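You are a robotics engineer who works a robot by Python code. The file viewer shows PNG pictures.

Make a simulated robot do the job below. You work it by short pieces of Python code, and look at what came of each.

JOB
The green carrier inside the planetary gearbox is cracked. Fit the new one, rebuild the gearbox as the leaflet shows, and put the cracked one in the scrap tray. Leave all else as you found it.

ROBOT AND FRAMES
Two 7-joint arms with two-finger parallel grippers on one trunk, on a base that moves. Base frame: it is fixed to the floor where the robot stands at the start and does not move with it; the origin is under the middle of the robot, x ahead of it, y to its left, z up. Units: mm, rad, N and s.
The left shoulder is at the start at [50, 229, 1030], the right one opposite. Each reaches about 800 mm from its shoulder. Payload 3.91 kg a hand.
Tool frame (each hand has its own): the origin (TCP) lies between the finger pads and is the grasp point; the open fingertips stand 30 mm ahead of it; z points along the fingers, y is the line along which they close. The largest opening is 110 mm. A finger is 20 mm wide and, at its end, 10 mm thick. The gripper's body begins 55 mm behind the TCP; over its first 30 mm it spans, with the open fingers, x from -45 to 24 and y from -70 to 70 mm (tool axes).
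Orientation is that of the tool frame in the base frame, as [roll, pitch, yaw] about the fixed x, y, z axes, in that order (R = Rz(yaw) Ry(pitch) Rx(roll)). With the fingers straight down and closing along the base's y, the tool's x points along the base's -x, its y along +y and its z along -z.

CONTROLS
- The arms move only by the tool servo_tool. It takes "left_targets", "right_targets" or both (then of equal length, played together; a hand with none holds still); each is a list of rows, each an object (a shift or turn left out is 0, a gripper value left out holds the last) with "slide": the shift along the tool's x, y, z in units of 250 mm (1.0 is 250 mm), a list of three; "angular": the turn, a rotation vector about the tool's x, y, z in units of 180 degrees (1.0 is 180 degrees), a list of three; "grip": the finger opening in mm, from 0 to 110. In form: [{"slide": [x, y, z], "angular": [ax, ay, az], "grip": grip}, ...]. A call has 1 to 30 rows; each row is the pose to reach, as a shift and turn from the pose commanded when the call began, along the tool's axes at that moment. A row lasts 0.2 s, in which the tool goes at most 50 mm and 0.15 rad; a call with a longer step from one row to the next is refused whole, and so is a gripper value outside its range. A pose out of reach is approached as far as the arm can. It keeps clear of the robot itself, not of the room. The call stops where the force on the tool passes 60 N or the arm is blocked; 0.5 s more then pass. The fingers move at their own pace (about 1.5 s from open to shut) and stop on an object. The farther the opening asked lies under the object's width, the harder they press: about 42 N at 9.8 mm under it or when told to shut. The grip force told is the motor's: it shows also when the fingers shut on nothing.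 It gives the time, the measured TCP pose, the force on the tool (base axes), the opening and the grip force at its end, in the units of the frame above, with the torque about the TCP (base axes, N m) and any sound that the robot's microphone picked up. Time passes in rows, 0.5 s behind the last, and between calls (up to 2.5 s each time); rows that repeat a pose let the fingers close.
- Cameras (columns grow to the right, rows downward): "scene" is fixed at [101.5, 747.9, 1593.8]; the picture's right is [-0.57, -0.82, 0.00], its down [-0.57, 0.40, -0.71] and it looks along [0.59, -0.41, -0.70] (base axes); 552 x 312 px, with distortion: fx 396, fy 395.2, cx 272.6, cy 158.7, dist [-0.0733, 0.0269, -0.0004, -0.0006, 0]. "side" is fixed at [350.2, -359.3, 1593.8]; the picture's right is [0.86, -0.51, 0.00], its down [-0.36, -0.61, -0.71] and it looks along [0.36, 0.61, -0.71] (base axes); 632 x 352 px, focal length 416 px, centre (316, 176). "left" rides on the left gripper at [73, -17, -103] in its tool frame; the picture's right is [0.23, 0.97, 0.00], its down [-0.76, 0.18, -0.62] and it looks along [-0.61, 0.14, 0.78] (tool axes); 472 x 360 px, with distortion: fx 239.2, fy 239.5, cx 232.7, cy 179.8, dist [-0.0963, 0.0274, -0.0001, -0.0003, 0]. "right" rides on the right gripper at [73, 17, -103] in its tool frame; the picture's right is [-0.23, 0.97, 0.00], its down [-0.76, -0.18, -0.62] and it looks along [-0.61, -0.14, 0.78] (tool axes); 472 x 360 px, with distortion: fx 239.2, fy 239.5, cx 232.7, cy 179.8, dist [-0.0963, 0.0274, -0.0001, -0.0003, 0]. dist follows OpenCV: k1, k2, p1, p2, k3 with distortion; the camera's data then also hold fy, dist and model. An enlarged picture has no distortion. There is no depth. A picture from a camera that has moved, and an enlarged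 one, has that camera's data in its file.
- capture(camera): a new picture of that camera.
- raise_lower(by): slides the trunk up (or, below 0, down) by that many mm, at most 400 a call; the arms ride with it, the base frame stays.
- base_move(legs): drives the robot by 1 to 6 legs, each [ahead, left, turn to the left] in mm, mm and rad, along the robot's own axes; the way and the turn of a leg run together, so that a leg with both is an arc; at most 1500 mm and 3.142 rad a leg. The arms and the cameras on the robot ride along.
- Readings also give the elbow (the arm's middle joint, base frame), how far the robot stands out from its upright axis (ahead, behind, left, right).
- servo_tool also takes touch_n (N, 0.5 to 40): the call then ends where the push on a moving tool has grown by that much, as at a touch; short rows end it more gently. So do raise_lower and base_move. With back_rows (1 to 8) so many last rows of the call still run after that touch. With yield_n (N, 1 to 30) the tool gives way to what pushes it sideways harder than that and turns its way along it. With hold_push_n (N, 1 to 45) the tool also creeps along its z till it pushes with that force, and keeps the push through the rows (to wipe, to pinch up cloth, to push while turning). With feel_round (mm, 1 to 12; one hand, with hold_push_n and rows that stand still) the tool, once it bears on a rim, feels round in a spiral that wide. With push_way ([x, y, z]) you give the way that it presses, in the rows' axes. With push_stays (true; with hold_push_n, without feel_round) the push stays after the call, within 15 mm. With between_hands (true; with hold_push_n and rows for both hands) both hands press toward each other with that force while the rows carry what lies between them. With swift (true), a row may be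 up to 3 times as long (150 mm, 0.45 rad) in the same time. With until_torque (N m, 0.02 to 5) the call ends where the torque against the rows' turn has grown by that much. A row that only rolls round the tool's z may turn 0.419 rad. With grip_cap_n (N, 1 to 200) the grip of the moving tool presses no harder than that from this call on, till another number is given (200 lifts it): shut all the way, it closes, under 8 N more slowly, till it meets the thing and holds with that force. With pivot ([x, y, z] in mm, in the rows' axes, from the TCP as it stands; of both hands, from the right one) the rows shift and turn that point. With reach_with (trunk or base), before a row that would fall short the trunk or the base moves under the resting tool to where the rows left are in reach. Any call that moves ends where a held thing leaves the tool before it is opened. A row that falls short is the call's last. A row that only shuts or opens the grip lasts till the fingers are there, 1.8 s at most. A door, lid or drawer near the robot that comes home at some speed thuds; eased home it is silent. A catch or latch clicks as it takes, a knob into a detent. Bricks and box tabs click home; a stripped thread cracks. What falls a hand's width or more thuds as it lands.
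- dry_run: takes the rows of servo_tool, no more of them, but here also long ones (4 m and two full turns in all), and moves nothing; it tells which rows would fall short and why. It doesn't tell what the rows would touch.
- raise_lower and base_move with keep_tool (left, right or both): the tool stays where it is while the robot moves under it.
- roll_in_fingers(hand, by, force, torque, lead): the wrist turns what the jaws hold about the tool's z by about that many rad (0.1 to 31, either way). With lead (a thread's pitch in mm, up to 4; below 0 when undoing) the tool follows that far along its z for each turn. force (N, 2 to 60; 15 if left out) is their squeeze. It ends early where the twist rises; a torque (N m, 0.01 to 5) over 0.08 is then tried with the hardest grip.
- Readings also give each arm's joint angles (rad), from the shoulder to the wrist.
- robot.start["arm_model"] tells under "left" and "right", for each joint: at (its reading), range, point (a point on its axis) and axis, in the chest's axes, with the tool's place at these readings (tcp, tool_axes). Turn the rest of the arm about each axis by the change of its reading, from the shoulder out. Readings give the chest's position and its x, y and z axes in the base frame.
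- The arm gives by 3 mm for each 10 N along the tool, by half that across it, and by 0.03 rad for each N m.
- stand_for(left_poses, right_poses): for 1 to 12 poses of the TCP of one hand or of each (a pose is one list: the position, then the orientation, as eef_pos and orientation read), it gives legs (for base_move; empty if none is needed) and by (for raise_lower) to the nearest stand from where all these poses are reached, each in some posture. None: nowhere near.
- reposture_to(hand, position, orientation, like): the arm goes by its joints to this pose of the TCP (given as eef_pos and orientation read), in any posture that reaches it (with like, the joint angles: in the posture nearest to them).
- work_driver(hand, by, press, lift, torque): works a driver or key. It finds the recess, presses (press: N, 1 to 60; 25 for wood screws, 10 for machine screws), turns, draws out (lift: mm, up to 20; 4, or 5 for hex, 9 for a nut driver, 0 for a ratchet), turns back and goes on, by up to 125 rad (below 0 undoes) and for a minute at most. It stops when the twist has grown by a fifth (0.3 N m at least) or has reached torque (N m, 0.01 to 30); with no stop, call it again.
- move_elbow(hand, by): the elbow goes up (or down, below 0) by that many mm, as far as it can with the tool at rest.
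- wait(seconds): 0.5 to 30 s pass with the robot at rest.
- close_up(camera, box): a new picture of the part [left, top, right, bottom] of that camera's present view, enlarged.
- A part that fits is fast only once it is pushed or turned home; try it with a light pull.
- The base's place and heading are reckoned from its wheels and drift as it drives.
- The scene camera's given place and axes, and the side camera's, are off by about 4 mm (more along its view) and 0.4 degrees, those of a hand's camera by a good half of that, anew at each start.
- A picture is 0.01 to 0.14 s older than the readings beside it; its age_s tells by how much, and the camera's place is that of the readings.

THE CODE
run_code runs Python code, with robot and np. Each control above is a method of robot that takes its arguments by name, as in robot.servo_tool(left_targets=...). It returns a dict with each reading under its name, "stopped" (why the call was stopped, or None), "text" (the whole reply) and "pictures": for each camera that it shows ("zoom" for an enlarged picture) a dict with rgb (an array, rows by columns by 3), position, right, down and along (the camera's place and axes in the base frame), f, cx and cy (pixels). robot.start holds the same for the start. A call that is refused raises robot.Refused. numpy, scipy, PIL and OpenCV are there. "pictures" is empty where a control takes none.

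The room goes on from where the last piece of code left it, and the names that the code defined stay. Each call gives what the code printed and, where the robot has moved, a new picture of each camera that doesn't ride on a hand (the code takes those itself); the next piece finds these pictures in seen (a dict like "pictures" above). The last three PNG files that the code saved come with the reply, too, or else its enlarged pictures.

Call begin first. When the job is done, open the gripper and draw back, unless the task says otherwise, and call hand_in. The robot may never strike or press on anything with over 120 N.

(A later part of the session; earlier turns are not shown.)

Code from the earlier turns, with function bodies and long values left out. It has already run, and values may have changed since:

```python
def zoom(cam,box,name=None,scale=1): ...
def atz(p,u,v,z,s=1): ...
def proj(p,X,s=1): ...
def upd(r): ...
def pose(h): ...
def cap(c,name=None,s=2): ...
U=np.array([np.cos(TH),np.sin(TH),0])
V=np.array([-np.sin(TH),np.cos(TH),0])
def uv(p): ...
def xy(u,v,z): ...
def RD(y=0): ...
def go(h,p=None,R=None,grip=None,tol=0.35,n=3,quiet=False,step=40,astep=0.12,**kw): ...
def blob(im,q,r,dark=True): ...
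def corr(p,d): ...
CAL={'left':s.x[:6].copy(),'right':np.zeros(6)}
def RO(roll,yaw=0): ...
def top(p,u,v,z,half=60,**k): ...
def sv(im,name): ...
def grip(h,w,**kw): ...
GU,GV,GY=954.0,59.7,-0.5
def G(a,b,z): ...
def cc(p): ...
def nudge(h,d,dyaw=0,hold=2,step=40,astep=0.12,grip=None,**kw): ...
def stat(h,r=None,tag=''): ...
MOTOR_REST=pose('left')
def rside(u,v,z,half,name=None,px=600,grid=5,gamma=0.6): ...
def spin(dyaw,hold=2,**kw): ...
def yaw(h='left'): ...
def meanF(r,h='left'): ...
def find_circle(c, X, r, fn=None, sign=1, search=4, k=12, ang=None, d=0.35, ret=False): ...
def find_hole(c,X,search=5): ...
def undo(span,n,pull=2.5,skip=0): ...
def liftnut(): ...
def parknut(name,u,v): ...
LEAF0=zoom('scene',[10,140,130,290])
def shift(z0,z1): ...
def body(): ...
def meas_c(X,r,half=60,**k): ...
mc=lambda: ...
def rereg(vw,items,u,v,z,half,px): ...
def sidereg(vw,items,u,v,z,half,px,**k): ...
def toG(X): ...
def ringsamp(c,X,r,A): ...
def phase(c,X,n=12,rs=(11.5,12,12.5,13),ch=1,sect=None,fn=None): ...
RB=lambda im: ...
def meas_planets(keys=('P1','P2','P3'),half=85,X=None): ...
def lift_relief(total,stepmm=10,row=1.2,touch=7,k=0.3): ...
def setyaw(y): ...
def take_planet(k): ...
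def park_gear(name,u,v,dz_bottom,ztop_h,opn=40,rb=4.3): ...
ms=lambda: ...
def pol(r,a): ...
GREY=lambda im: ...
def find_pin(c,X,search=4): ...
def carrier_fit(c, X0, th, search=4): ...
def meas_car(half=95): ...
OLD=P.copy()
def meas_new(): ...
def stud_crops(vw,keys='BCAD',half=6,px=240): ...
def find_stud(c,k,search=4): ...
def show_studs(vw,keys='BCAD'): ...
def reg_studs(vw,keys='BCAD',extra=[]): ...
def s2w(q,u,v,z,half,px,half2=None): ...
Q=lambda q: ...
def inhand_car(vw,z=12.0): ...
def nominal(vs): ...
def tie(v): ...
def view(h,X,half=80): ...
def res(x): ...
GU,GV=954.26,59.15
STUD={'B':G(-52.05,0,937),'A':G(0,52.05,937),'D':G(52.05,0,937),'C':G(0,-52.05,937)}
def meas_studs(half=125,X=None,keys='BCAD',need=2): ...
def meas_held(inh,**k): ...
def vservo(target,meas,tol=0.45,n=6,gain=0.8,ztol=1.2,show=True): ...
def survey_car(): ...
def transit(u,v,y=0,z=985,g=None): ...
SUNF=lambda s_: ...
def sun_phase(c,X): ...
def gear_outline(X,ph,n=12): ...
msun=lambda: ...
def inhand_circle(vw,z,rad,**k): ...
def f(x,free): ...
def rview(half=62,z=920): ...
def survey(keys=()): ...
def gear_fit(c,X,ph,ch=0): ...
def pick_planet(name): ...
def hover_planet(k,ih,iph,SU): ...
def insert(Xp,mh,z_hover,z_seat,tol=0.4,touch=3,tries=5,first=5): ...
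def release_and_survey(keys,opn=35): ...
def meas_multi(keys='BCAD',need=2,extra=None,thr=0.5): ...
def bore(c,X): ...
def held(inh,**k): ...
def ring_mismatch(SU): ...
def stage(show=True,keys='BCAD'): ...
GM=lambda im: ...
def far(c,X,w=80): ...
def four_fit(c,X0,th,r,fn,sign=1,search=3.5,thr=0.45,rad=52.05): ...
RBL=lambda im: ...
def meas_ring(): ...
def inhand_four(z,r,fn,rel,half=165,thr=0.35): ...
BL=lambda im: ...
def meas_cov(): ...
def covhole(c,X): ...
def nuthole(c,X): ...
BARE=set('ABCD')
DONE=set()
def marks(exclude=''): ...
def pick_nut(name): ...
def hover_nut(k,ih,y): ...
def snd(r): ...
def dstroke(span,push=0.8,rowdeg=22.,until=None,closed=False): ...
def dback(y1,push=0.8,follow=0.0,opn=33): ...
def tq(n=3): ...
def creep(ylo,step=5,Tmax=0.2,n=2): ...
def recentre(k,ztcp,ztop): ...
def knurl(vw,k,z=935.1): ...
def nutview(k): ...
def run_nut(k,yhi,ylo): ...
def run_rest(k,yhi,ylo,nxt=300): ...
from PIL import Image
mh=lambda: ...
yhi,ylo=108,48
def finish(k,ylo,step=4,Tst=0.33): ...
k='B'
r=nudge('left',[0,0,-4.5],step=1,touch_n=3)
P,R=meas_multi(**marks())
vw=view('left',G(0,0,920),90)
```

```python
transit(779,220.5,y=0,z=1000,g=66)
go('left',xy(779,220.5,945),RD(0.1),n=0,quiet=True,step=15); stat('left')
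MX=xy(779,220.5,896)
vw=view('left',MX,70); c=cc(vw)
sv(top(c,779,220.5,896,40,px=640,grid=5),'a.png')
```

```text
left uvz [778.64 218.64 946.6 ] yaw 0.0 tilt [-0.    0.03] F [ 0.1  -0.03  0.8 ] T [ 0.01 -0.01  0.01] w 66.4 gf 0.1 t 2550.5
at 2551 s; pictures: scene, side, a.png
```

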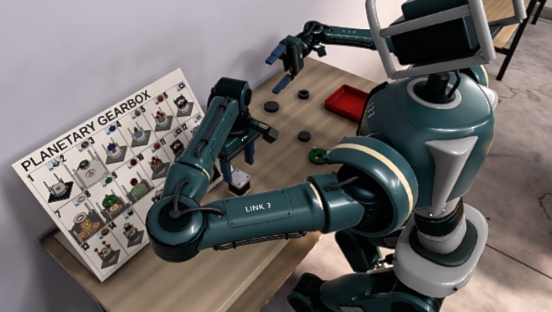

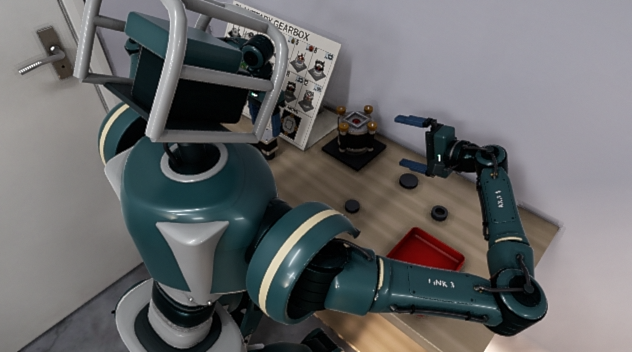

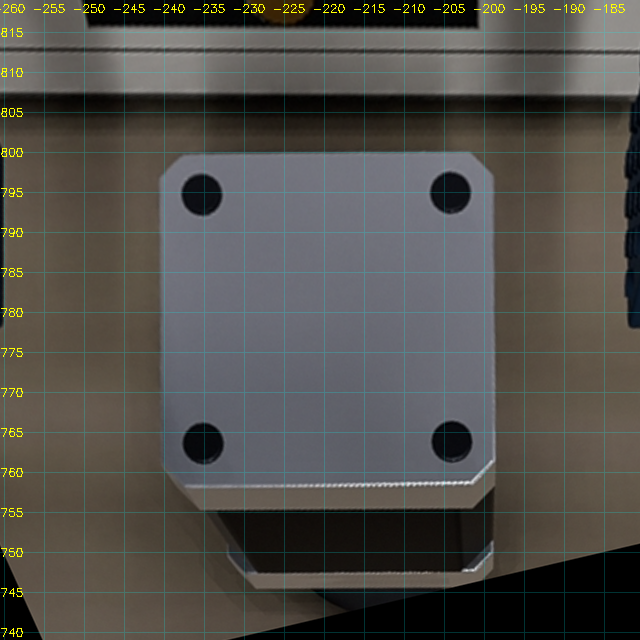

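```python
DOT=np.array([[15.5,15.5],[15.5,-15.5],[-15.5,-15.5],[-15.5,15.5]])
def motor_fit(c,rgb,X0,th=0.,use=range(4)):
    # dots in level plane through X0 -> centre, yaw, scale, and z from scale
    t=np.radians(th); Rm=np.array([[np.cos(t),-np.sin(t)],[np.sin(t),np.cos(t)]]); pts=[]; mod=[]
    for j in use:
        a=Rm@DOT[j]; X=X0+U*a[0]+V*a[1]
        q=proj(c,X)[0]; r=np.linalg.norm(proj(c,X+V*4.2)[0]-q); b=blob(rgb,q,r)
        pts.append(uv(atz(c,b[0],b[1],X0[2]))[:2]); mod.append(DOT[j])
    pts=np.array(pts); mod=np.array(mod); zc=pts[:,0]+1j*pts[:,1]; zm=mod[:,0]+1j*mod[:,1]
    A=np.c_[zm,np.ones(len(zm))]; (a,b),*_=np.linalg.lstsq(A,zc,rcond=None); res=np.abs(A@[a,b]-zc).max()
    o=np.array(c['position']); Y=xy(b.real,b.imag,X0[2]); Y2=o+(Y-o)/abs(a)
    return Y,np.degrees(np.angle(a)),abs(a),res,Y2
def mm():
    vw=view('left',MX,85); Y,th,s,res,Y2=motor_fit(cc(vw),vw['rgb'],MX); P,R=vw['pose']; mm.o=(th,s,res,Y2[2]); return P+(MX-Y),R
MX=xy(779.4,219.7,896)
print(uv(mm()[0]-MX),mm.o)
vservo(np.r_[MX[:2],932],mm,n=3,tol=0.8,gain=0.8,ztol=2); print(mm.o)
r=nudge('left',[0,0,-22],step=3,touch_n=3); print(r['stopped'])
vservo(np.r_[MX[:2],902],mm,n=6,tol=0.5,gain=0.7,ztol=0.9); print(mm.o); stat('left')
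```

```text
[-0.81 -1.02 49.51] (np.float64(0.3681000839528651), np.float64(1.0026835142188222), np.float64(0.02866844413017501), np.float64(896.4035529192199))
  vs off [-0.81 -1.02 13.51]
  vs off [-1.65  0.2   2.61]
  vs off [ 0.28 -0.2   1.76]
(np.float64(0.34105886393811646), np.float64(1.0047303154986473), np.float64(0.02873263087683822), np.float64(896.6545868342364))
None
  vs off [1.34 0.15 8.86]
  vs off [-0.07  0.02  3.51]
  vs off [0.21 0.03 0.91]
  vs off [-0.6   0.84  0.06]
  vs off [-0.6   0.84  0.16]
  vs off [ 0.43 -1.28 -0.69]
(np.float64(0.3882720838692367), np.float64(0.9996262616246628), np.float64(0.045195401552246606), np.float64(895.9601498998487))
 left uvz [779.35 219.89 901.8 ] yaw 0.0 tilt [-0.    0.03] F [ 0.05 -0.85 -0.1 ] T [-0.04  0.   -0.04] w 66.4 gf 0.0 t 2558.8
at 2559 s; pictures: scene, side, 4270_zoom.png, 4273_zoom.png, 4276_zoom.png
```

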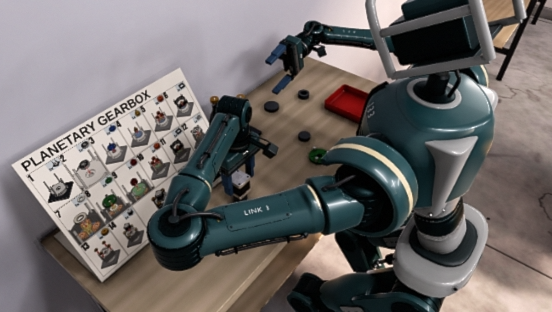

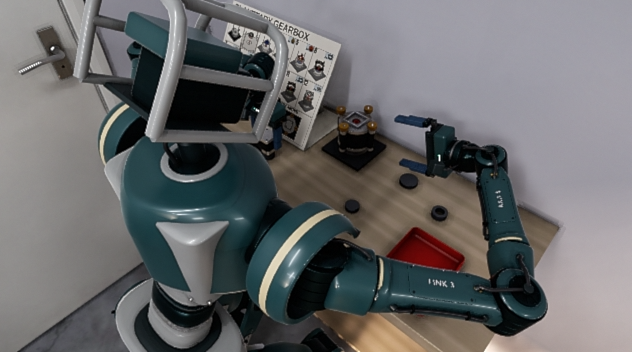

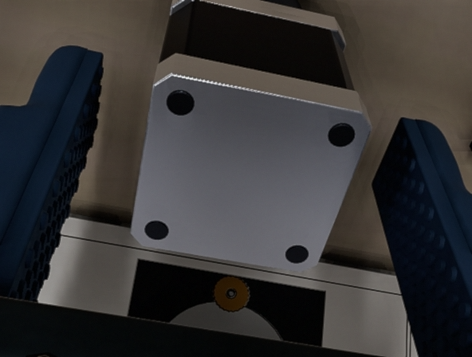

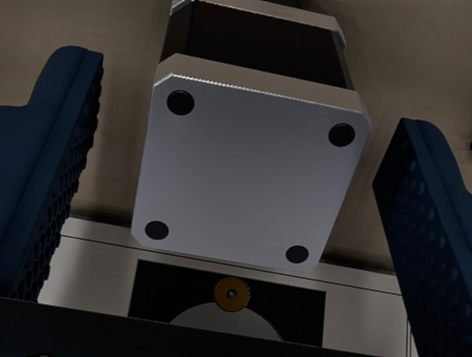

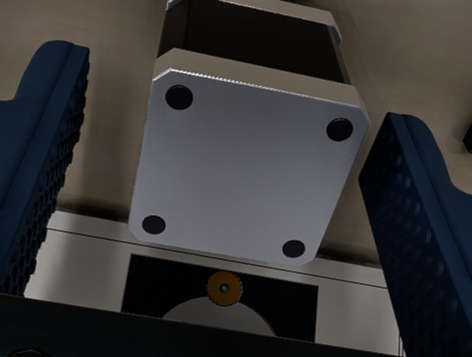

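```python
nudge('left',V*0.6); print(uv(mm()[0]-MX))
grip('left',48); r=grip('left',0,grip_cap_n=200); stat('left',r); print(snd(r))
r=nudge('left',[0,0,30],step=2); stat('left',r); print(snd(r), r['stopped'])
r=nudge('left',[0,0,40],step=5); stat('left',r)
def motor_inhand(zt=6.0):
    P,R=pose('left'); vw=view('left',P+R@[0,0,zt],85); P,R=vw['pose']; c=corr(vw,CAL['left'])
    Y,th,s,res,Y2=motor_fit(c,vw['rgb'],P+R@[0,0,zt],yaw()); return R.T@(Y2-P), th-yaw(), s, res, R.T@(Y-P)
print(motor_inhand())
```

```text
[0.36 0.07 5.71]
 left uvz [779.55 220.56 902.5 ] yaw 0.0 tilt [-0.    0.03] F [0.01 0.4  1.38] T [-0.01  0.06  0.03] w 41.5 gf 41.6 t 2561.7
[]
 left uvz [780.23 218.36 930.8 ] yaw 0.0 tilt [-0.    0.03] F [ 0.26  0.29 -3.69] T [-0.02  0.02 -0.01] w 41.3 gf 42.2 t 2565.2
[] None
 left uvz [778.2  218.89 973.2 ] yaw 0.1 tilt [-0.    0.03] F [-0.07  0.52 -3.51] T [-0.01  0.    0.02] w 41.3 gf 42.0 t 2567.3
(array([ 0.97, -0.41,  4.57]), np.float64(0.23540461562270726), np.float64(1.0134831833656925), np.float64(0.1630901220508921), array([-0.  , -0.18,  6.  ]))
at 2567 s; pictures: scene, side, 4280_zoom.png, 4286_zoom.png
```

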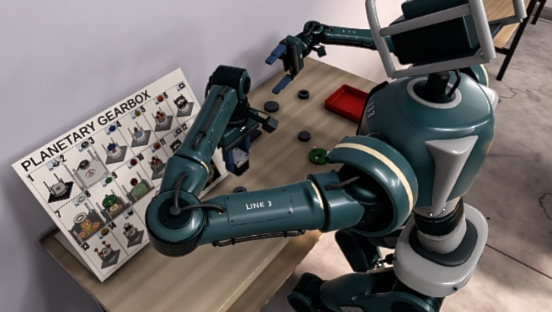

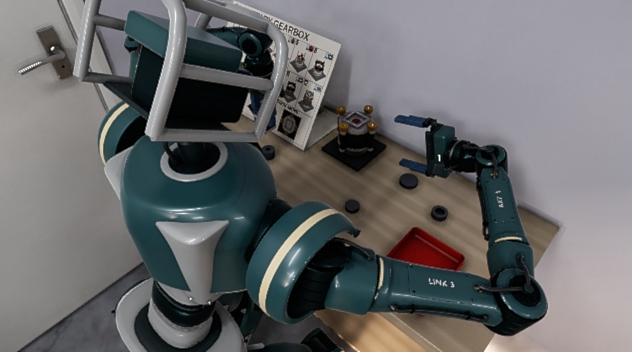

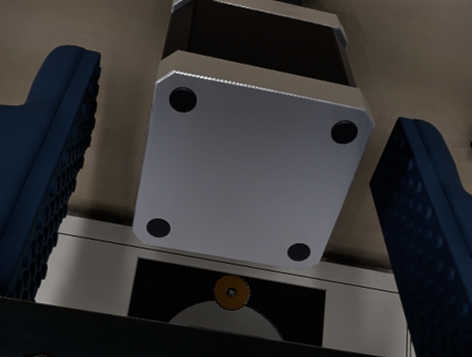

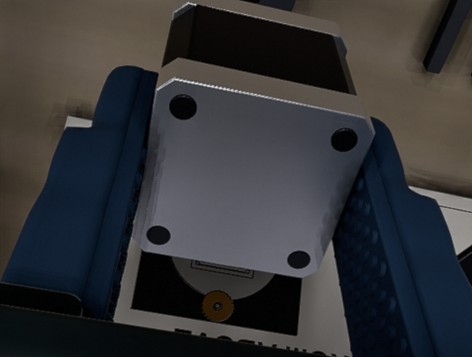

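```python
go('left',xy(779,219,1030),RD(0),n=0,quiet=True,step=15)
go('left',xy(850,70,1030),RD(GY),n=0,quiet=True,step=15)
go('left',xy(GU,GV,1025),RD(GY-0.25),n=0,quiet=True,step=10); stat('left')
r=nudge('left',[0,0,-17],step=3,touch_n=3); stat('left')
print(motor_inhand())
cap0=cap('left'); Image.fromarray(cap0['rgb']).resize((944,720)).save('a.png')
rside(GU,GV,950,45,'rs.png',px=720)
```

```text
left uvz [ 953.14   59.24 1026.8 ] yaw -0.5 tilt [0.   0.03] F [-0.51  0.05 -4.5 ] T [ 0.01  0.01 -0.02] w 41.3 gf 41.9 t 2574.4
 left uvz [ 951.92   58.36 1008.9 ] yaw -0.5 tilt [0.   0.03] F [ 0.76 -0.24 -3.  ] T [ 0.    0.01 -0.02] w 41.3 gf 41.8 t 2576.1
(array([ 0.68, -0.31,  5.28]), np.float64(0.10845882660983885), np.float64(1.0067451050366145), np.float64(0.03160454545027553), array([ 0.19, -0.19,  6.  ]))
at 2576 s; pictures: scene, side, a.png, rs.png
```

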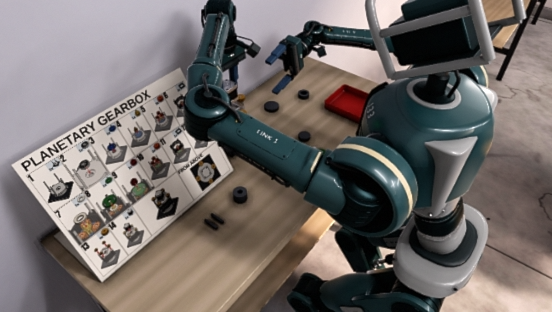

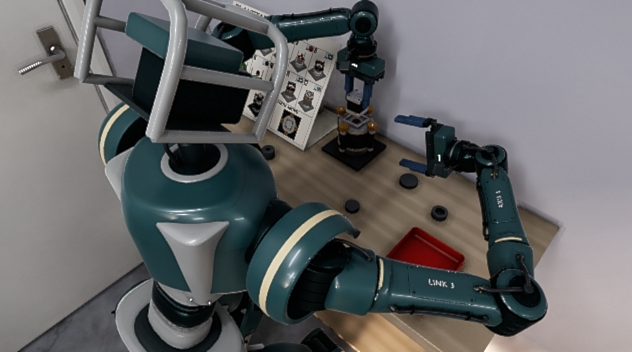

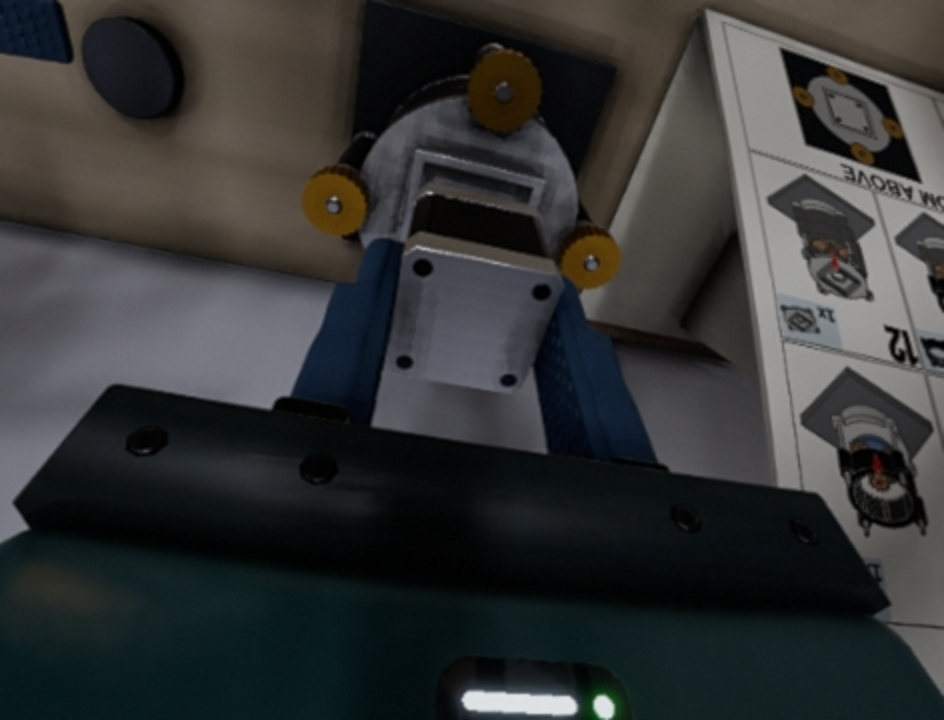

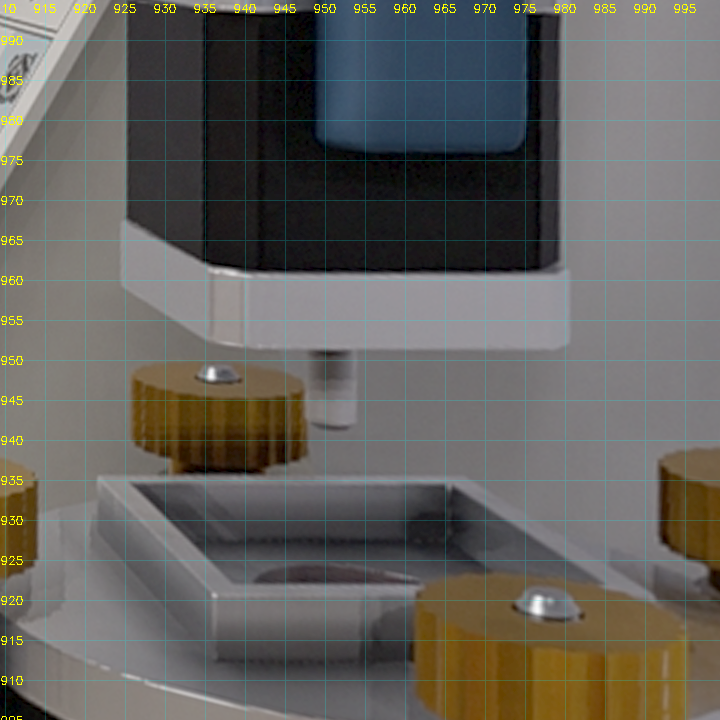

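```python
IH=np.array([0.25,-0.2,68.0])
mk=dict(keys='',extra=[(np.r_[STUD[q][:2],935.0],nuthole) for q in 'BCA'],need=2)
mh=lambda: held(IH,**mk)
p,R=mh(); print(uv(p), meas_multi.used, meas_multi.err)
Xp=G(0.3,-0.35,917.4)
vservo(np.r_[Xp[:2],932],mh,n=3,tol=0.6,gain=0.75); print(meas_multi.used, meas_multi.err)
rside(GU,GV,940,35,'rs.png',px=700); stat('left')
```

```text
[951.66  58.91 940.48] xxx 0.43633335958830344
  vs off [-2.91  0.08  8.44]
  vs off [-0.1   0.03  1.85]
  vs off [ 0.66 -0.79  0.39]
xxx 0.4073989500744801
 left uvz [ 955.56   58.28 1001.1 ] yaw -0.5 tilt [0.   0.03] F [ 0.1  -0.35 -3.6 ] T [ 0.03 -0.01  0.02] w 41.3 gf 42.2 t 2577.9
at 2578 s; pictures: scene, side, rs.png
```

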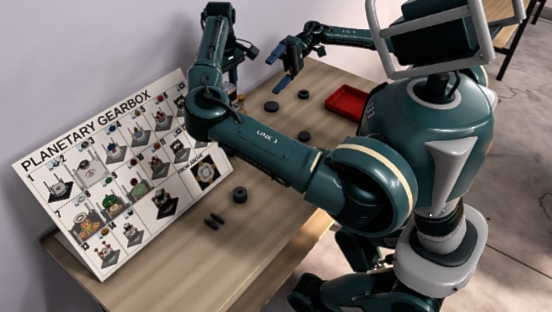

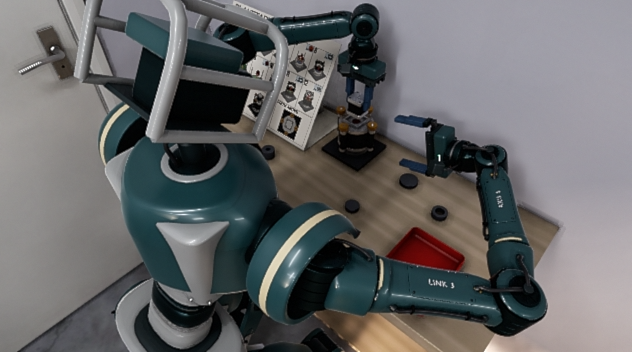

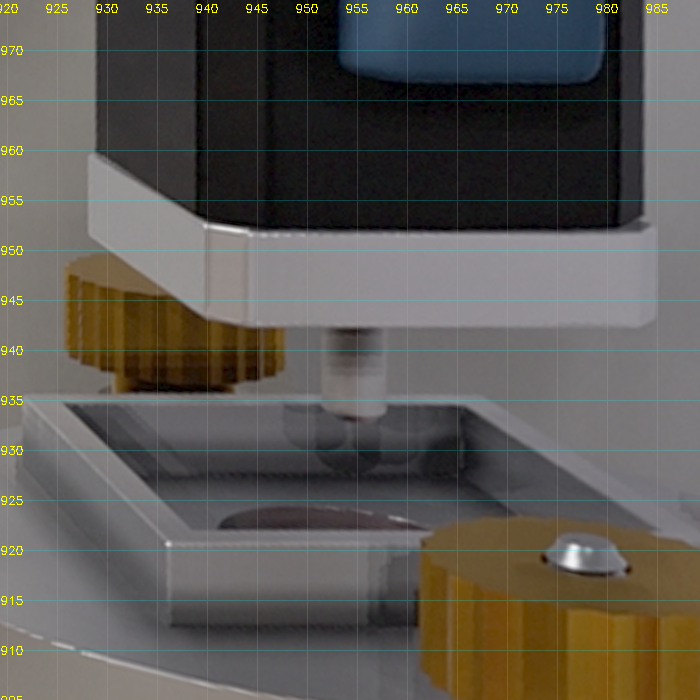

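```python
r=nudge('left',-U*0.4+V*0.5+[0,0,-10],step=1.5,touch_n=3); print(r['stopped'])
vservo(np.r_[Xp[:2],919.8],mh,n=8,tol=0.35,ztol=0.9,gain=0.65); print(meas_multi.used, meas_multi.err)
p=mh()[0]; o=p-Xp; o[2]=0
r=nudge('left',-0.5*o*(np.linalg.norm(o)>0.35)+[0,0,-5.5],step=0.5,touch_n=3); p=mh()[0]; print(uv(p-Xp)[:2],p[2],meanF(r),r['stopped'],snd(r))
rside(GU,GV,935,35,'rs.png',px=700); stat('left')
```

```text
None
  vs off [-0.09  0.21  2.02]
  vs off [-0.19  0.39  1.62]
  vs off [-0.78 -0.3   0.2 ]
  vs off [0.21 0.46 0.91]
  vs off [ 0.45  0.32 -0.45]
  vs off [-0.11 -0.15 -0.66]
xxx 0.390090367284472
[-0.83 -1.68] 913.0248222478494 [ 0.25  0.08 -3.64] None []
 left uvz [953.85  58.5  982.5 ] yaw -0.5 tilt [0.   0.03] F [ 0.85  0.36 -3.2 ] T [ 0.01 -0.03 -0.01] w 41.3 gf 42.0 t 2586.2
at 2586 s; pictures: scene, side, rs.png
```

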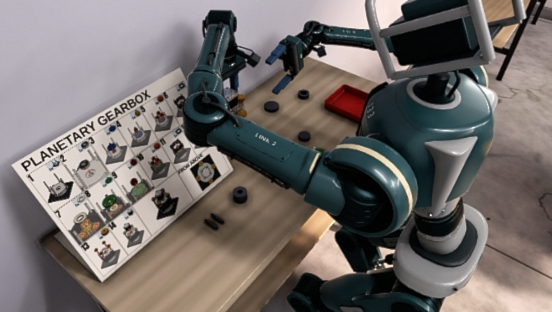

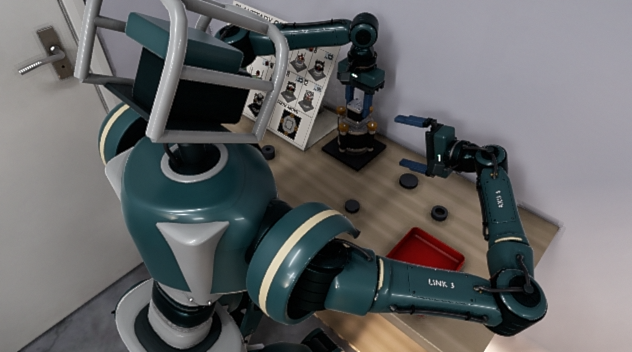

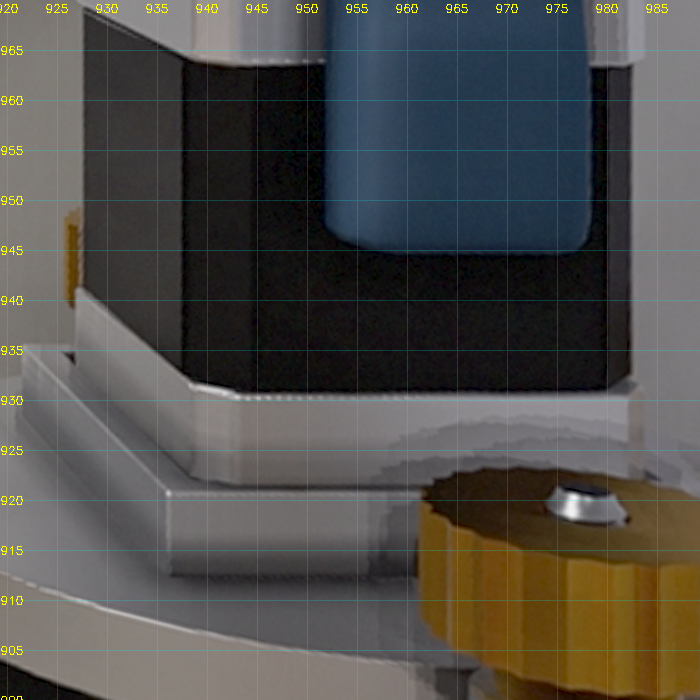

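```python
print(meas_multi.used, meas_multi.err)
r=nudge('left',U*0.2+V*0.4+[0,0,-9],step=0.5,touch_n=4); p=mh()[0]; print(uv(p-Xp)[:2],p[2],meas_multi.used,meas_multi.err,meanF(r),r['stopped'],snd(r))
rside(GU,GV,935,35,'rs.png',px=700); stat('left')
cap0=cap('left'); Image.fromarray(cap0['rgb']).resize((944,720)).save('a.png')
```

```text
xxx 0.41526709525984984
[-0.17 -0.21] 905.7705421664004 xxx 0.44229184432106194 [-1.48  1.65 -0.55] stopped in row 21 (left hand): the force on the tool changed by as much as was asked; the commanded pose now lies on the row's line, as far along as the tool got []
 left uvz [954.04  59.8  974.8 ] yaw -0.6 tilt [0.   0.03] F [-0.67  0.52 -1.7 ] T [ 0.03  0.02 -0.03] w 41.3 gf 41.6 t 2591.0
at 2591 s; pictures: scene, side, rs.png, a.png
```

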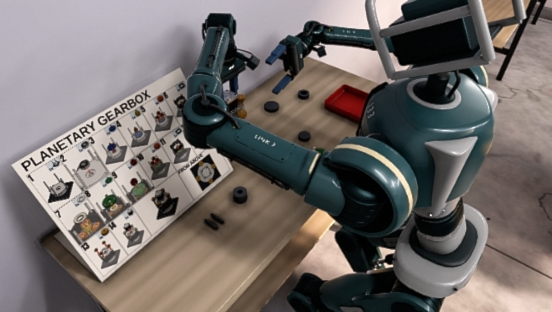

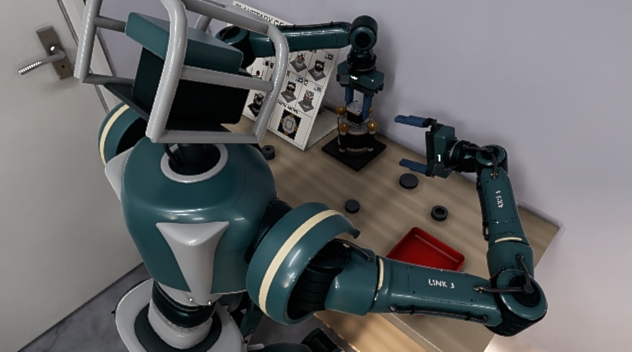

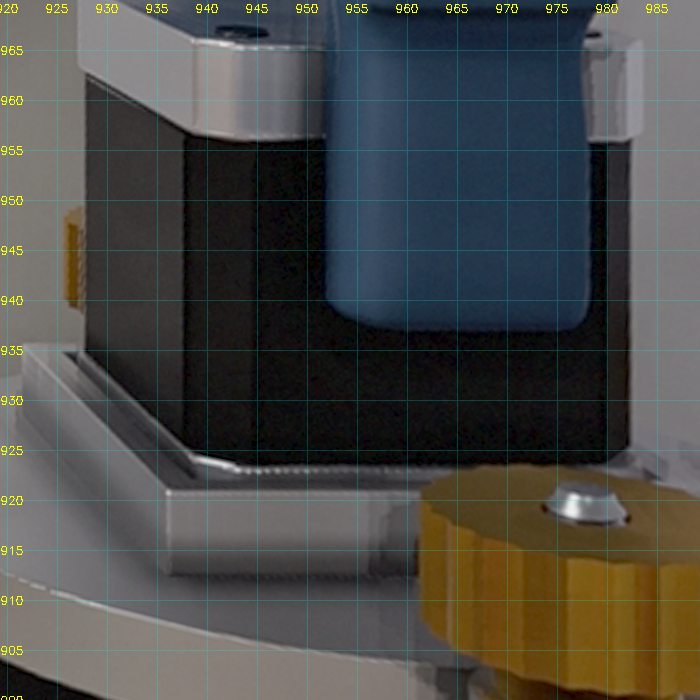

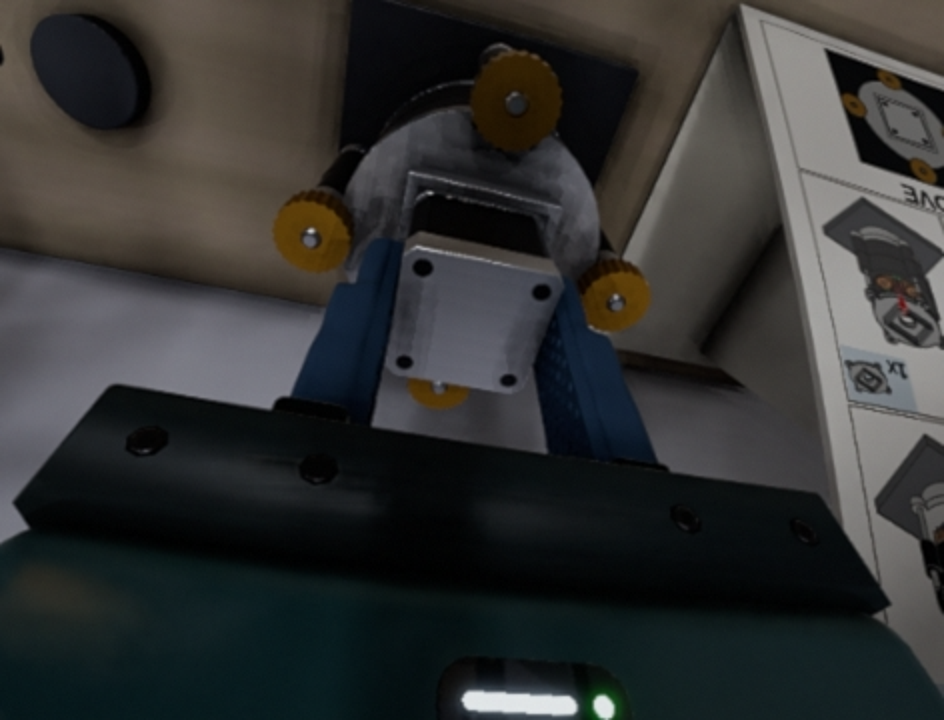

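```python
r=nudge('left',[0,0,-6],step=0.5,touch_n=15); p=mh()[0]; print(uv(p-Xp)[:2],p[2],meanF(r),r['stopped'],snd(r)); stat('left',r)
print(r['text'][-600:])
print(motor_inhand())
```

```text
[-0.37 -0.03] 905.8348987539019 [3.06 1.99 9.38] None ['heard: snap']
 left uvz [953.69  60.01 974.9 ] yaw -0.5 tilt [ 0.06 -0.09] F [3.06 1.99 9.38] T [ 0.06  0.06 -0.01] w 41.3 gf 41.4 t 2594.0
   >> heard: snap
[-0.1, -0.4, -0.2]
right_mean force: [-0.15, 0.14, -0.36]
right_wrist_torque: [0.0, 0.0, 0.0]
right_gripper_width: 110.1
right_finger_force: 0.0
right_joint angles: [1.19, 0.918, -1.185, 1.585, -0.586, 1.019, -2.883]
right_elbow: [772.1, -240.9, 996.5]
left joints allow a turn about the tool's z of: [4.014, -1.92]
trunk travel left (down, up): [-284.0, 219.0]
robot x, y, heading: [406.6, 137.7, 0.292]
stands out: [575.0, 295.0, 356.0, 534.0]
chest position: [403.5, 133.7, 1064.2]
chest axes: [[0.9571, 0.2898, 0.0005], [-0.2898, 0.9571, -0.0001], [-0.0005, 0.0, 1.0]]
heard: snap
stops so far: 1
(array([ 0.81, -0.34,  4.99]), np.float64(0.25662322365835016), np.float64(1.0095435805173567), np.float64(0.1295347220782699), array([ 0.12, -0.18,  6.  ]))
at 2594 s; pictures: scene, side, 4373_zoom.png, 4374_zoom.png, 4376_zoom.png
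```

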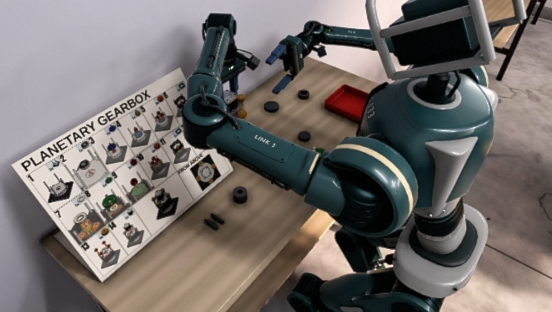

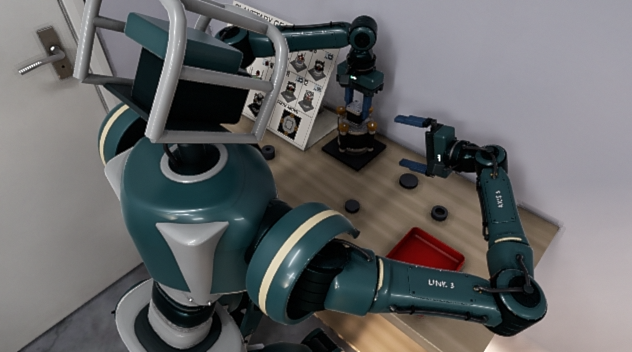

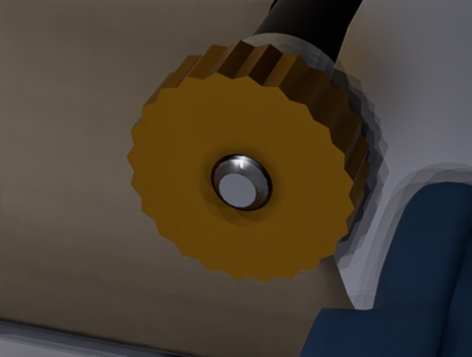

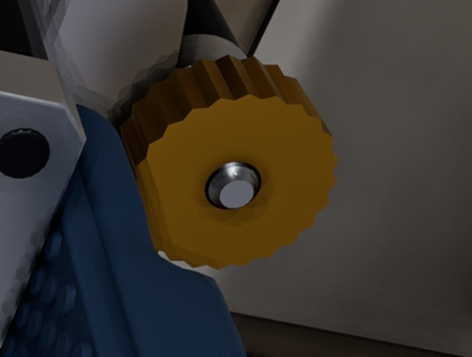

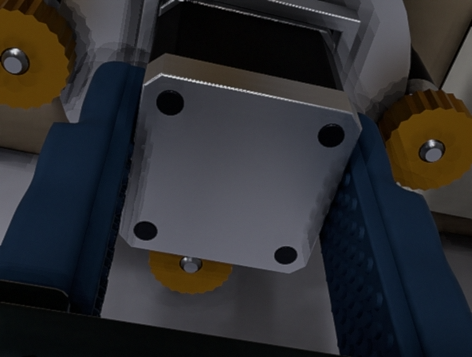

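```python
r=nudge('left',[0,0,1.5],step=0.5); print(meanF(r),snd(r))
r=grip('left',66); print(snd(r)); stat('left',r)
r=nudge('left',[0,0,45],step=3); print(snd(r)); stat('left',r)
MX=G(0,0,969)
P,R=meas_multi(**mk); vw=view('left',MX,85); Y,th,s,res,Y2=motor_fit(cc(vw),vw['rgb'],MX,GY); dP=P-vw['pose'][0]
print(uv(Y+dP-MX),th,s,res,uv(Y2+dP))
rside(GU,GV,935,60,'rs.png',px=700)
```

```text
[-1.79  3.44  6.67] []
[]
 left uvz [954.21  59.33 975.  ] yaw -0.5 tilt [-0.06 -0.09] F [-0.14  0.29 -0.44] T [-0.05 -0.03 -0.02] w 65.3 gf 0.1 t 2596.7
[]
 left uvz [ 954.78   59.46 1015.  ] yaw -0.5 tilt [-0.06 -0.09] F [-0.32  0.1   0.09] T [ 0.01 -0.    0.  ] w 65.3 gf 0.0 t 2600.2
[-0.05 -0.22 -1.38] -0.328622820980431 1.0045951050265542 0.0373045311246899 [953.88  58.85 968.3 ]
at 2600 s; pictures: scene, side, rs.png
```

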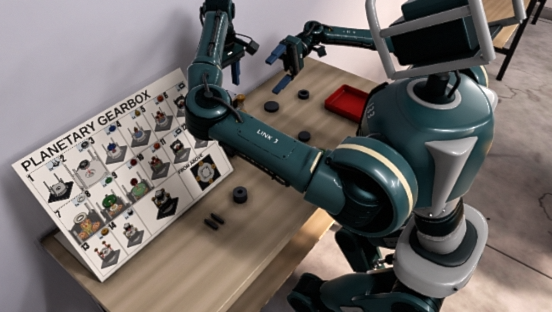

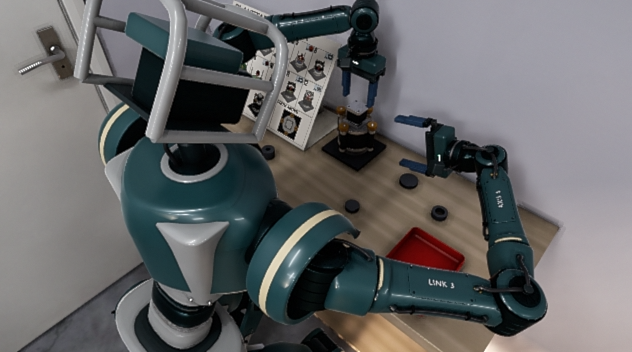

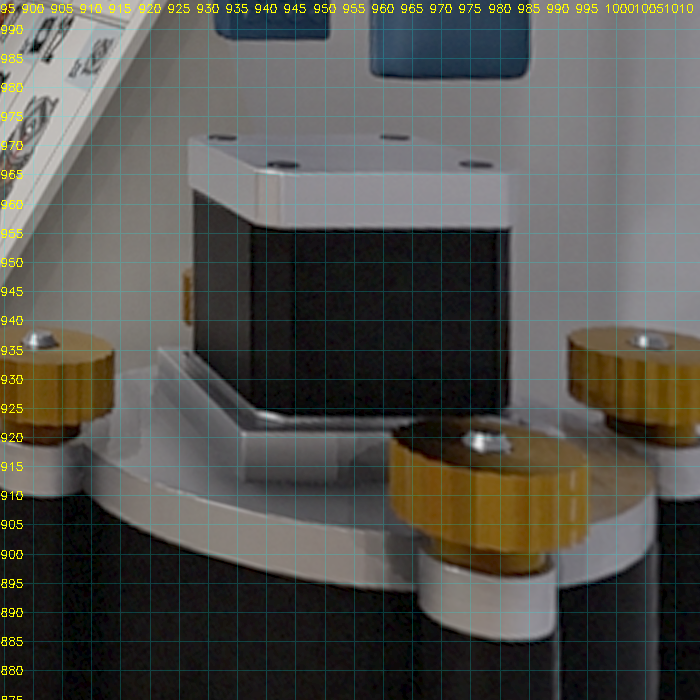

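```python
go('left',xy(954,59,1035),None,n=0,quiet=True,step=10)
go('left',xy(840,70,1040),None,n=0,quiet=True,step=20)
go('left',xy(720,250,1040),RD(0),n=0,quiet=True,step=25); stat('left')
r=upd(robot.raise_lower(by=40)); print(r['stopped']); stat('right'); body()
go('right',xy(900,-150,1030),RO(65),n=0,quiet=True,step=15); stat('right')
go('right',xy(850,-200,1055),RO(40),n=0,quiet=True,step=20); stat('right')
go('right',xy(790,-230,1060),RD(0),n=0,quiet=True,step=20); stat('right'); body()
print(uv(OLD))
```

```text
left uvz [ 720.44  251.02 1041.5 ] yaw -0.3 tilt [-0.06  0.26] F [-0.03 -1.46  0.6 ] T [0.01 0.01 0.01] w 65.3 gf 0.0 t 2605.5
None
 right uvz [ 920.5  -119.86 1006.3 ] yaw 0.3 tilt [-0.17 55.35] F [-0.05 -0.51  0.4 ] T [0.   0.01 0.01] w 110.1 gf 0.1 t 2606.6
chest [ 425.4     8.59 1103.4 ] axes z [0. 0. 1.] elbows [ 611.76  511.41 1165.3 ] [ 663.99 -456.5  1036.6 ] [1.97, 1.145, -1.346, 2.265, 2.1, -1.902, 1.232] [-324.0, 179.0]
 right uvz [ 900.79 -151.53 1028.6 ] yaw -0.1 tilt [ 0.17 52.07] F [-0.36  0.53 -0.2 ] T [-0.02 -0.   -0.04] w 110.1 gf 0.0 t 2607.8
 right uvz [ 848.68 -198.77 1055.  ] yaw -0.2 tilt [ 0.03 36.5 ] F [0.85 0.36 0.  ] T [-0.01  0.01  0.  ] w 110.1 gf 0.1 t 2609.1
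 right uvz [ 791.31 -230.65 1062.7 ] yaw 0.3 tilt [ 0.12 -0.09] F [ 0.79  0.17 -0.1 ] T [ 0.01 -0.    0.04] w 110.1 gf 0.1 t 2610.7
chest [ 425.24    8.42 1103.7 ] axes z [ 0. -0.  1.] elbows [ 615.36  508.2  1164.  ] [ 646.7  -476.68 1160.3 ] [1.97, 1.145, -1.346, 2.267, 2.098, -1.902, 1.232] [-324.0, 179.0]
[701.34 -26.88 849.6 ]
at 2611 s; pictures: scene, side
```

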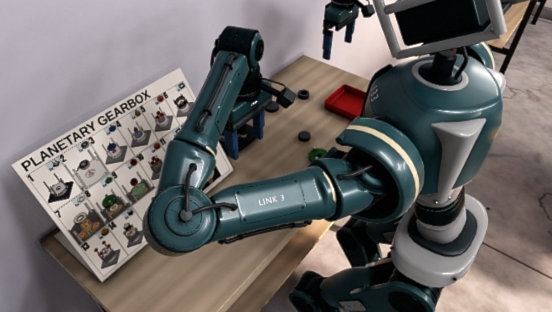

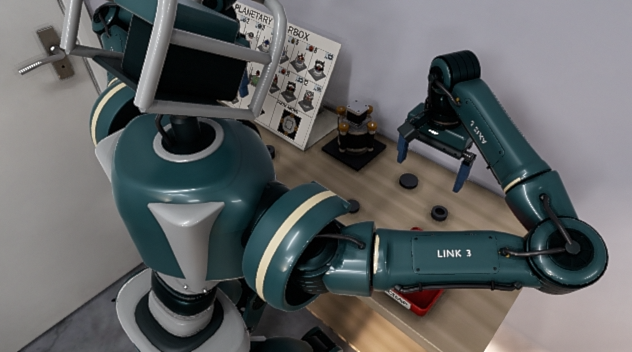

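```python
go('right',xy(740,-285,990),RD(0),n=0,quiet=True,step=25,grip=72); stat('right')
v1=cap('right'); v1['pose']=pose('right'); v1['hand']='right'; tie(v1)
sv(top(cc(v1),735,-290,823,130,px=650,grid=20),'tray.png')
go('right',xy(715,-40,960),RD(0),n=0,quiet=True,step=25); stat('right'); body()
vw=view('right',xy(701,-27,826),110); sv(top(cc(vw),701,-27,825.6,60,px=600,grid=10),'old.png')
c0=cap('right'); Image.fromarray(c0['rgb']).resize((944,720)).save('a.png')
```

```text
right uvz [ 739.13 -283.84  987.6 ] yaw 0.3 tilt [-0.17  0.38] F [-0.33 -1.05 -0.6 ] T [-0.02 -0.    0.01] w 72.2 gf 0.0 t 2612.2
 right uvz [714.17 -39.15 963.2 ] yaw -0.3 tilt [-0.17 -0.03] F [-0.7   0.43 -0.7 ] T [-0.    0.02 -0.02] w 72.2 gf 0.1 t 2614.9
chest [ 425.87    8.75 1106.1 ] axes z [0. 0. 1.] elbows [ 609.49  513.9  1166.3 ] [ 759.18 -341.2  1148.5 ] [1.969, 1.145, -1.347, 2.269, 2.094, -1.899, 1.232] [-324.0, 179.0]
at 2615 s; pictures: scene, side, tray.png, old.png, a.png
```

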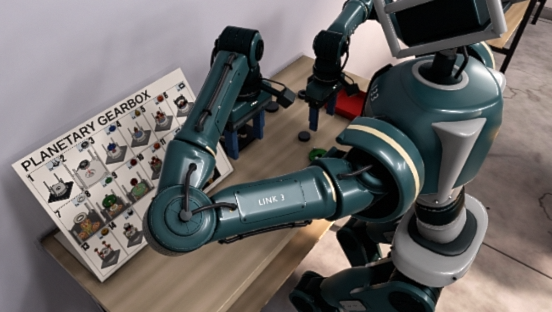

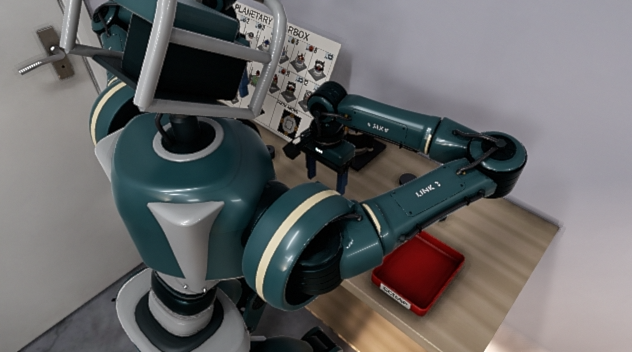

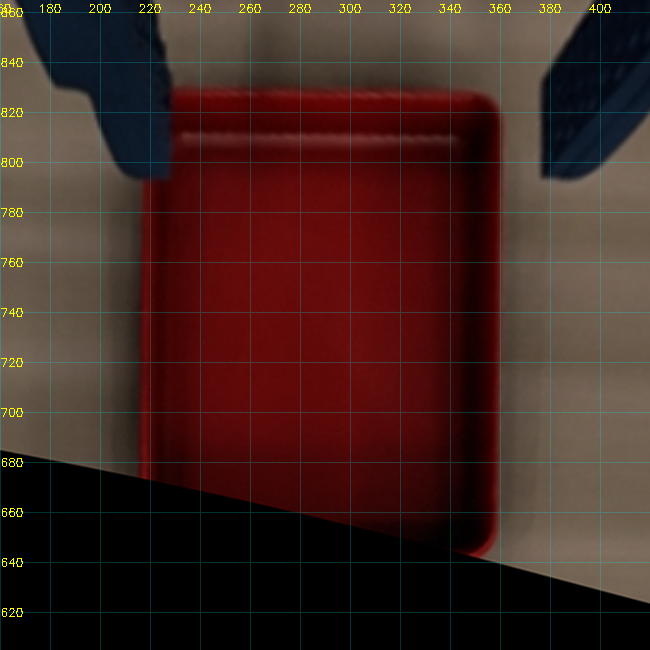

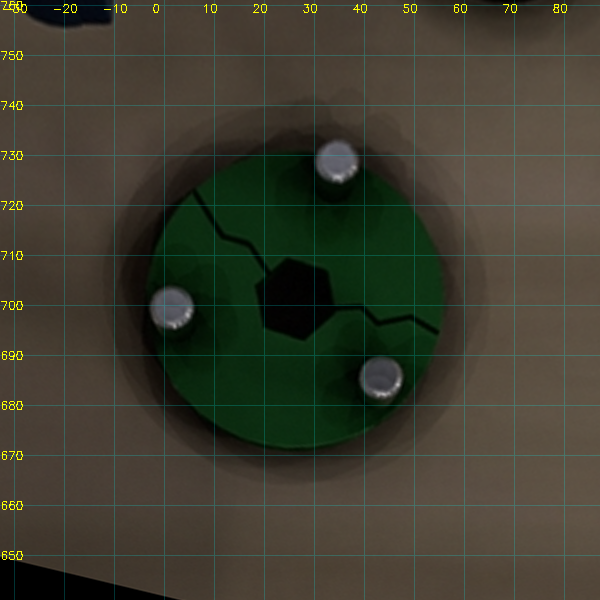

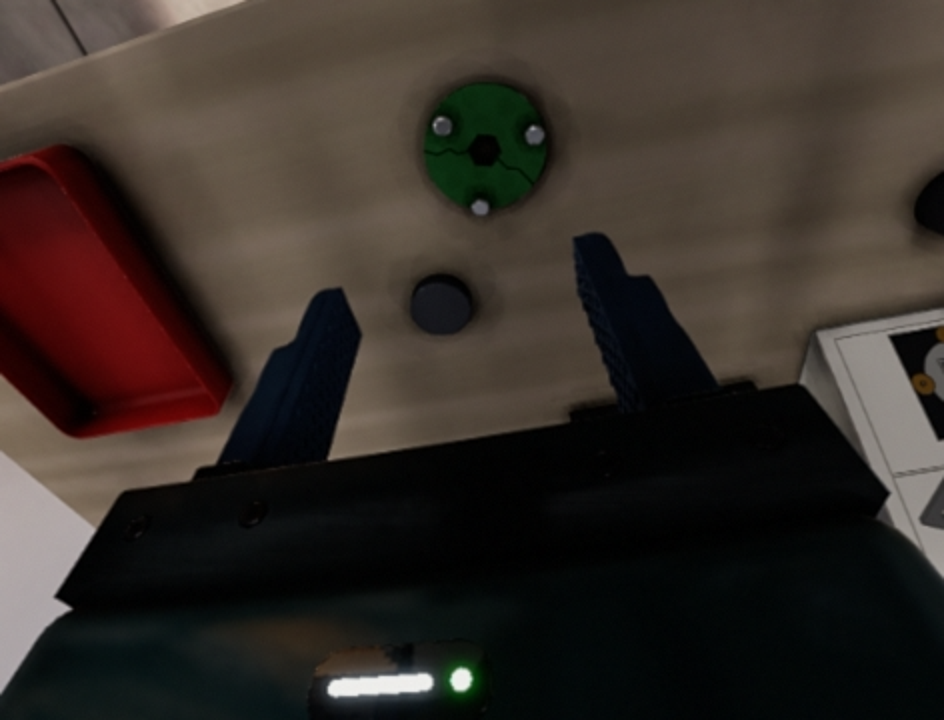

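```python
go('right',xy(701.2,-26.5,890),RD(0),n=1,quiet=True,step=15,grip=78); stat('right')
GN=lambda im: np.clip(im[...,1]-im[...,0]+40,0,255)
def mo():
    X=xy(701.2,-26.5,825.6); vw=view('right',X,110); Y=find_circle(cc(vw),X,29.5,fn=GN,sign=-1,search=5,k=6,d=0.6); return Y,vw
Y,vw=mo(); print(uv(Y),find_circle.s)
P=pose('right')[0]; r=nudge('right',np.r_[(Y-P)[:2],-25],step=3,touch_n=4); print(r['stopped'])
Y,vw=mo(); print(uv(Y),find_circle.s); P=pose('right')[0]; print(uv(P))
r=nudge('right',np.r_[(Y-P)[:2]*0.8,-19],step=1,touch_n=4); print(r['stopped'],meanF(r)); stat('right')
Y,vw=mo(); print(uv(Y),find_circle.s)
```

```text
right uvz [702.09 -24.8  890.3 ] yaw 0.3 tilt [0.28 0.44] F [-1.07 -0.4  -0.6 ] T [ 0.01  0.01 -0.02] w 78.1 gf 0.1 t 2617.3
[701.38 -26.44 825.6 ] 0.8680213689804077
None
[701.9  -26.36 825.6 ] 0.7766638398170471
[701.43 -25.23 867.3 ]
stopped in row 21 (right hand): the force on the tool changed by as much as was asked; the commanded pose now lies on the row's line, as far along as the tool got [0.  0.  0.8]
 right uvz [700.95 -28.12 850.8 ] yaw 0.2 tilt [0.11 0.09] F [-0.66 -0.11 -0.5 ] T [-0.   -0.04 -0.02] w 78.1 gf 0.0 t 2624.3
[701.74 -27.08 825.6 ] 0.5319593548774719
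at 2624 s; pictures: scene, side, 4408_zoom.png, 4411_zoom.png, 4414_zoom.png
```

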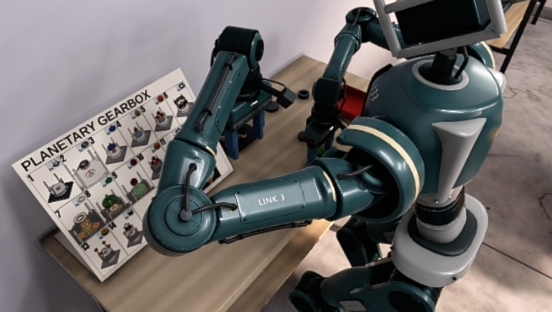

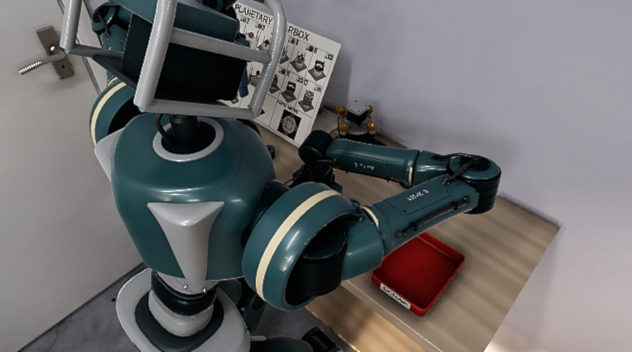

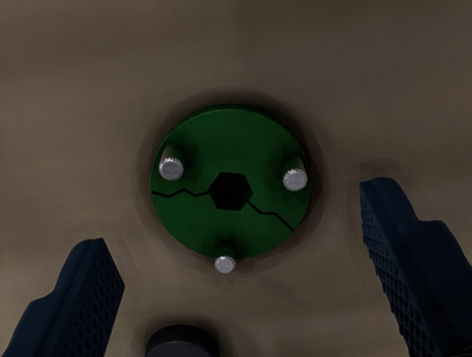

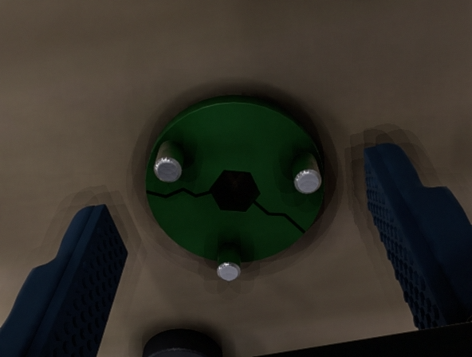

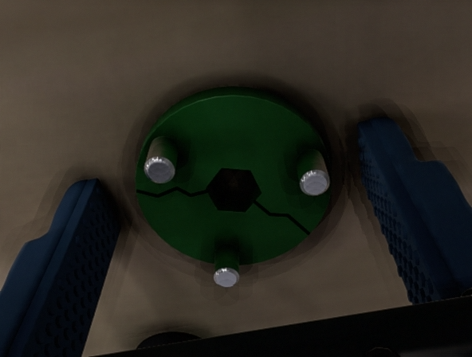

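```python
r=nudge('right',U*0.5+V*0.7+[0,0,0.7]); stat('right')
r=grip('right',0,grip_cap_n=25); r=upd(robot.wait(seconds=0.5)); stat('right',r)
r=nudge('right',[0,0,25],step=2); stat('right',r); print(snd(r),r['stopped'])
P,R=pose('right'); vw=view('right',P-[0,0,25],110)
```

```text
right uvz [700.11 -25.44 850.4 ] yaw 0.2 tilt [0.11 0.09] F [ 0.22  0.04 -0.3 ] T [-0.01  0.04  0.02] w 78.1 gf 0.1 t 2625.0
 right uvz [700.18 -26.2  850.7 ] yaw 0.2 tilt [0.11 0.09] F [-0.08 -0.14  0.08] T [0.03 0.02 0.03] w 57.6 gf 23.4 t 2627.1
 right uvz [701.81 -25.35 876.5 ] yaw 0.2 tilt [0.11 0.09] F [ 0.41  0.05 -0.6 ] T [ 0.02 -0.01  0.01] w 57.6 gf 23.9 t 2630.2
[] None
at 2630 s; pictures: scene, side, 4421_zoom.png
```

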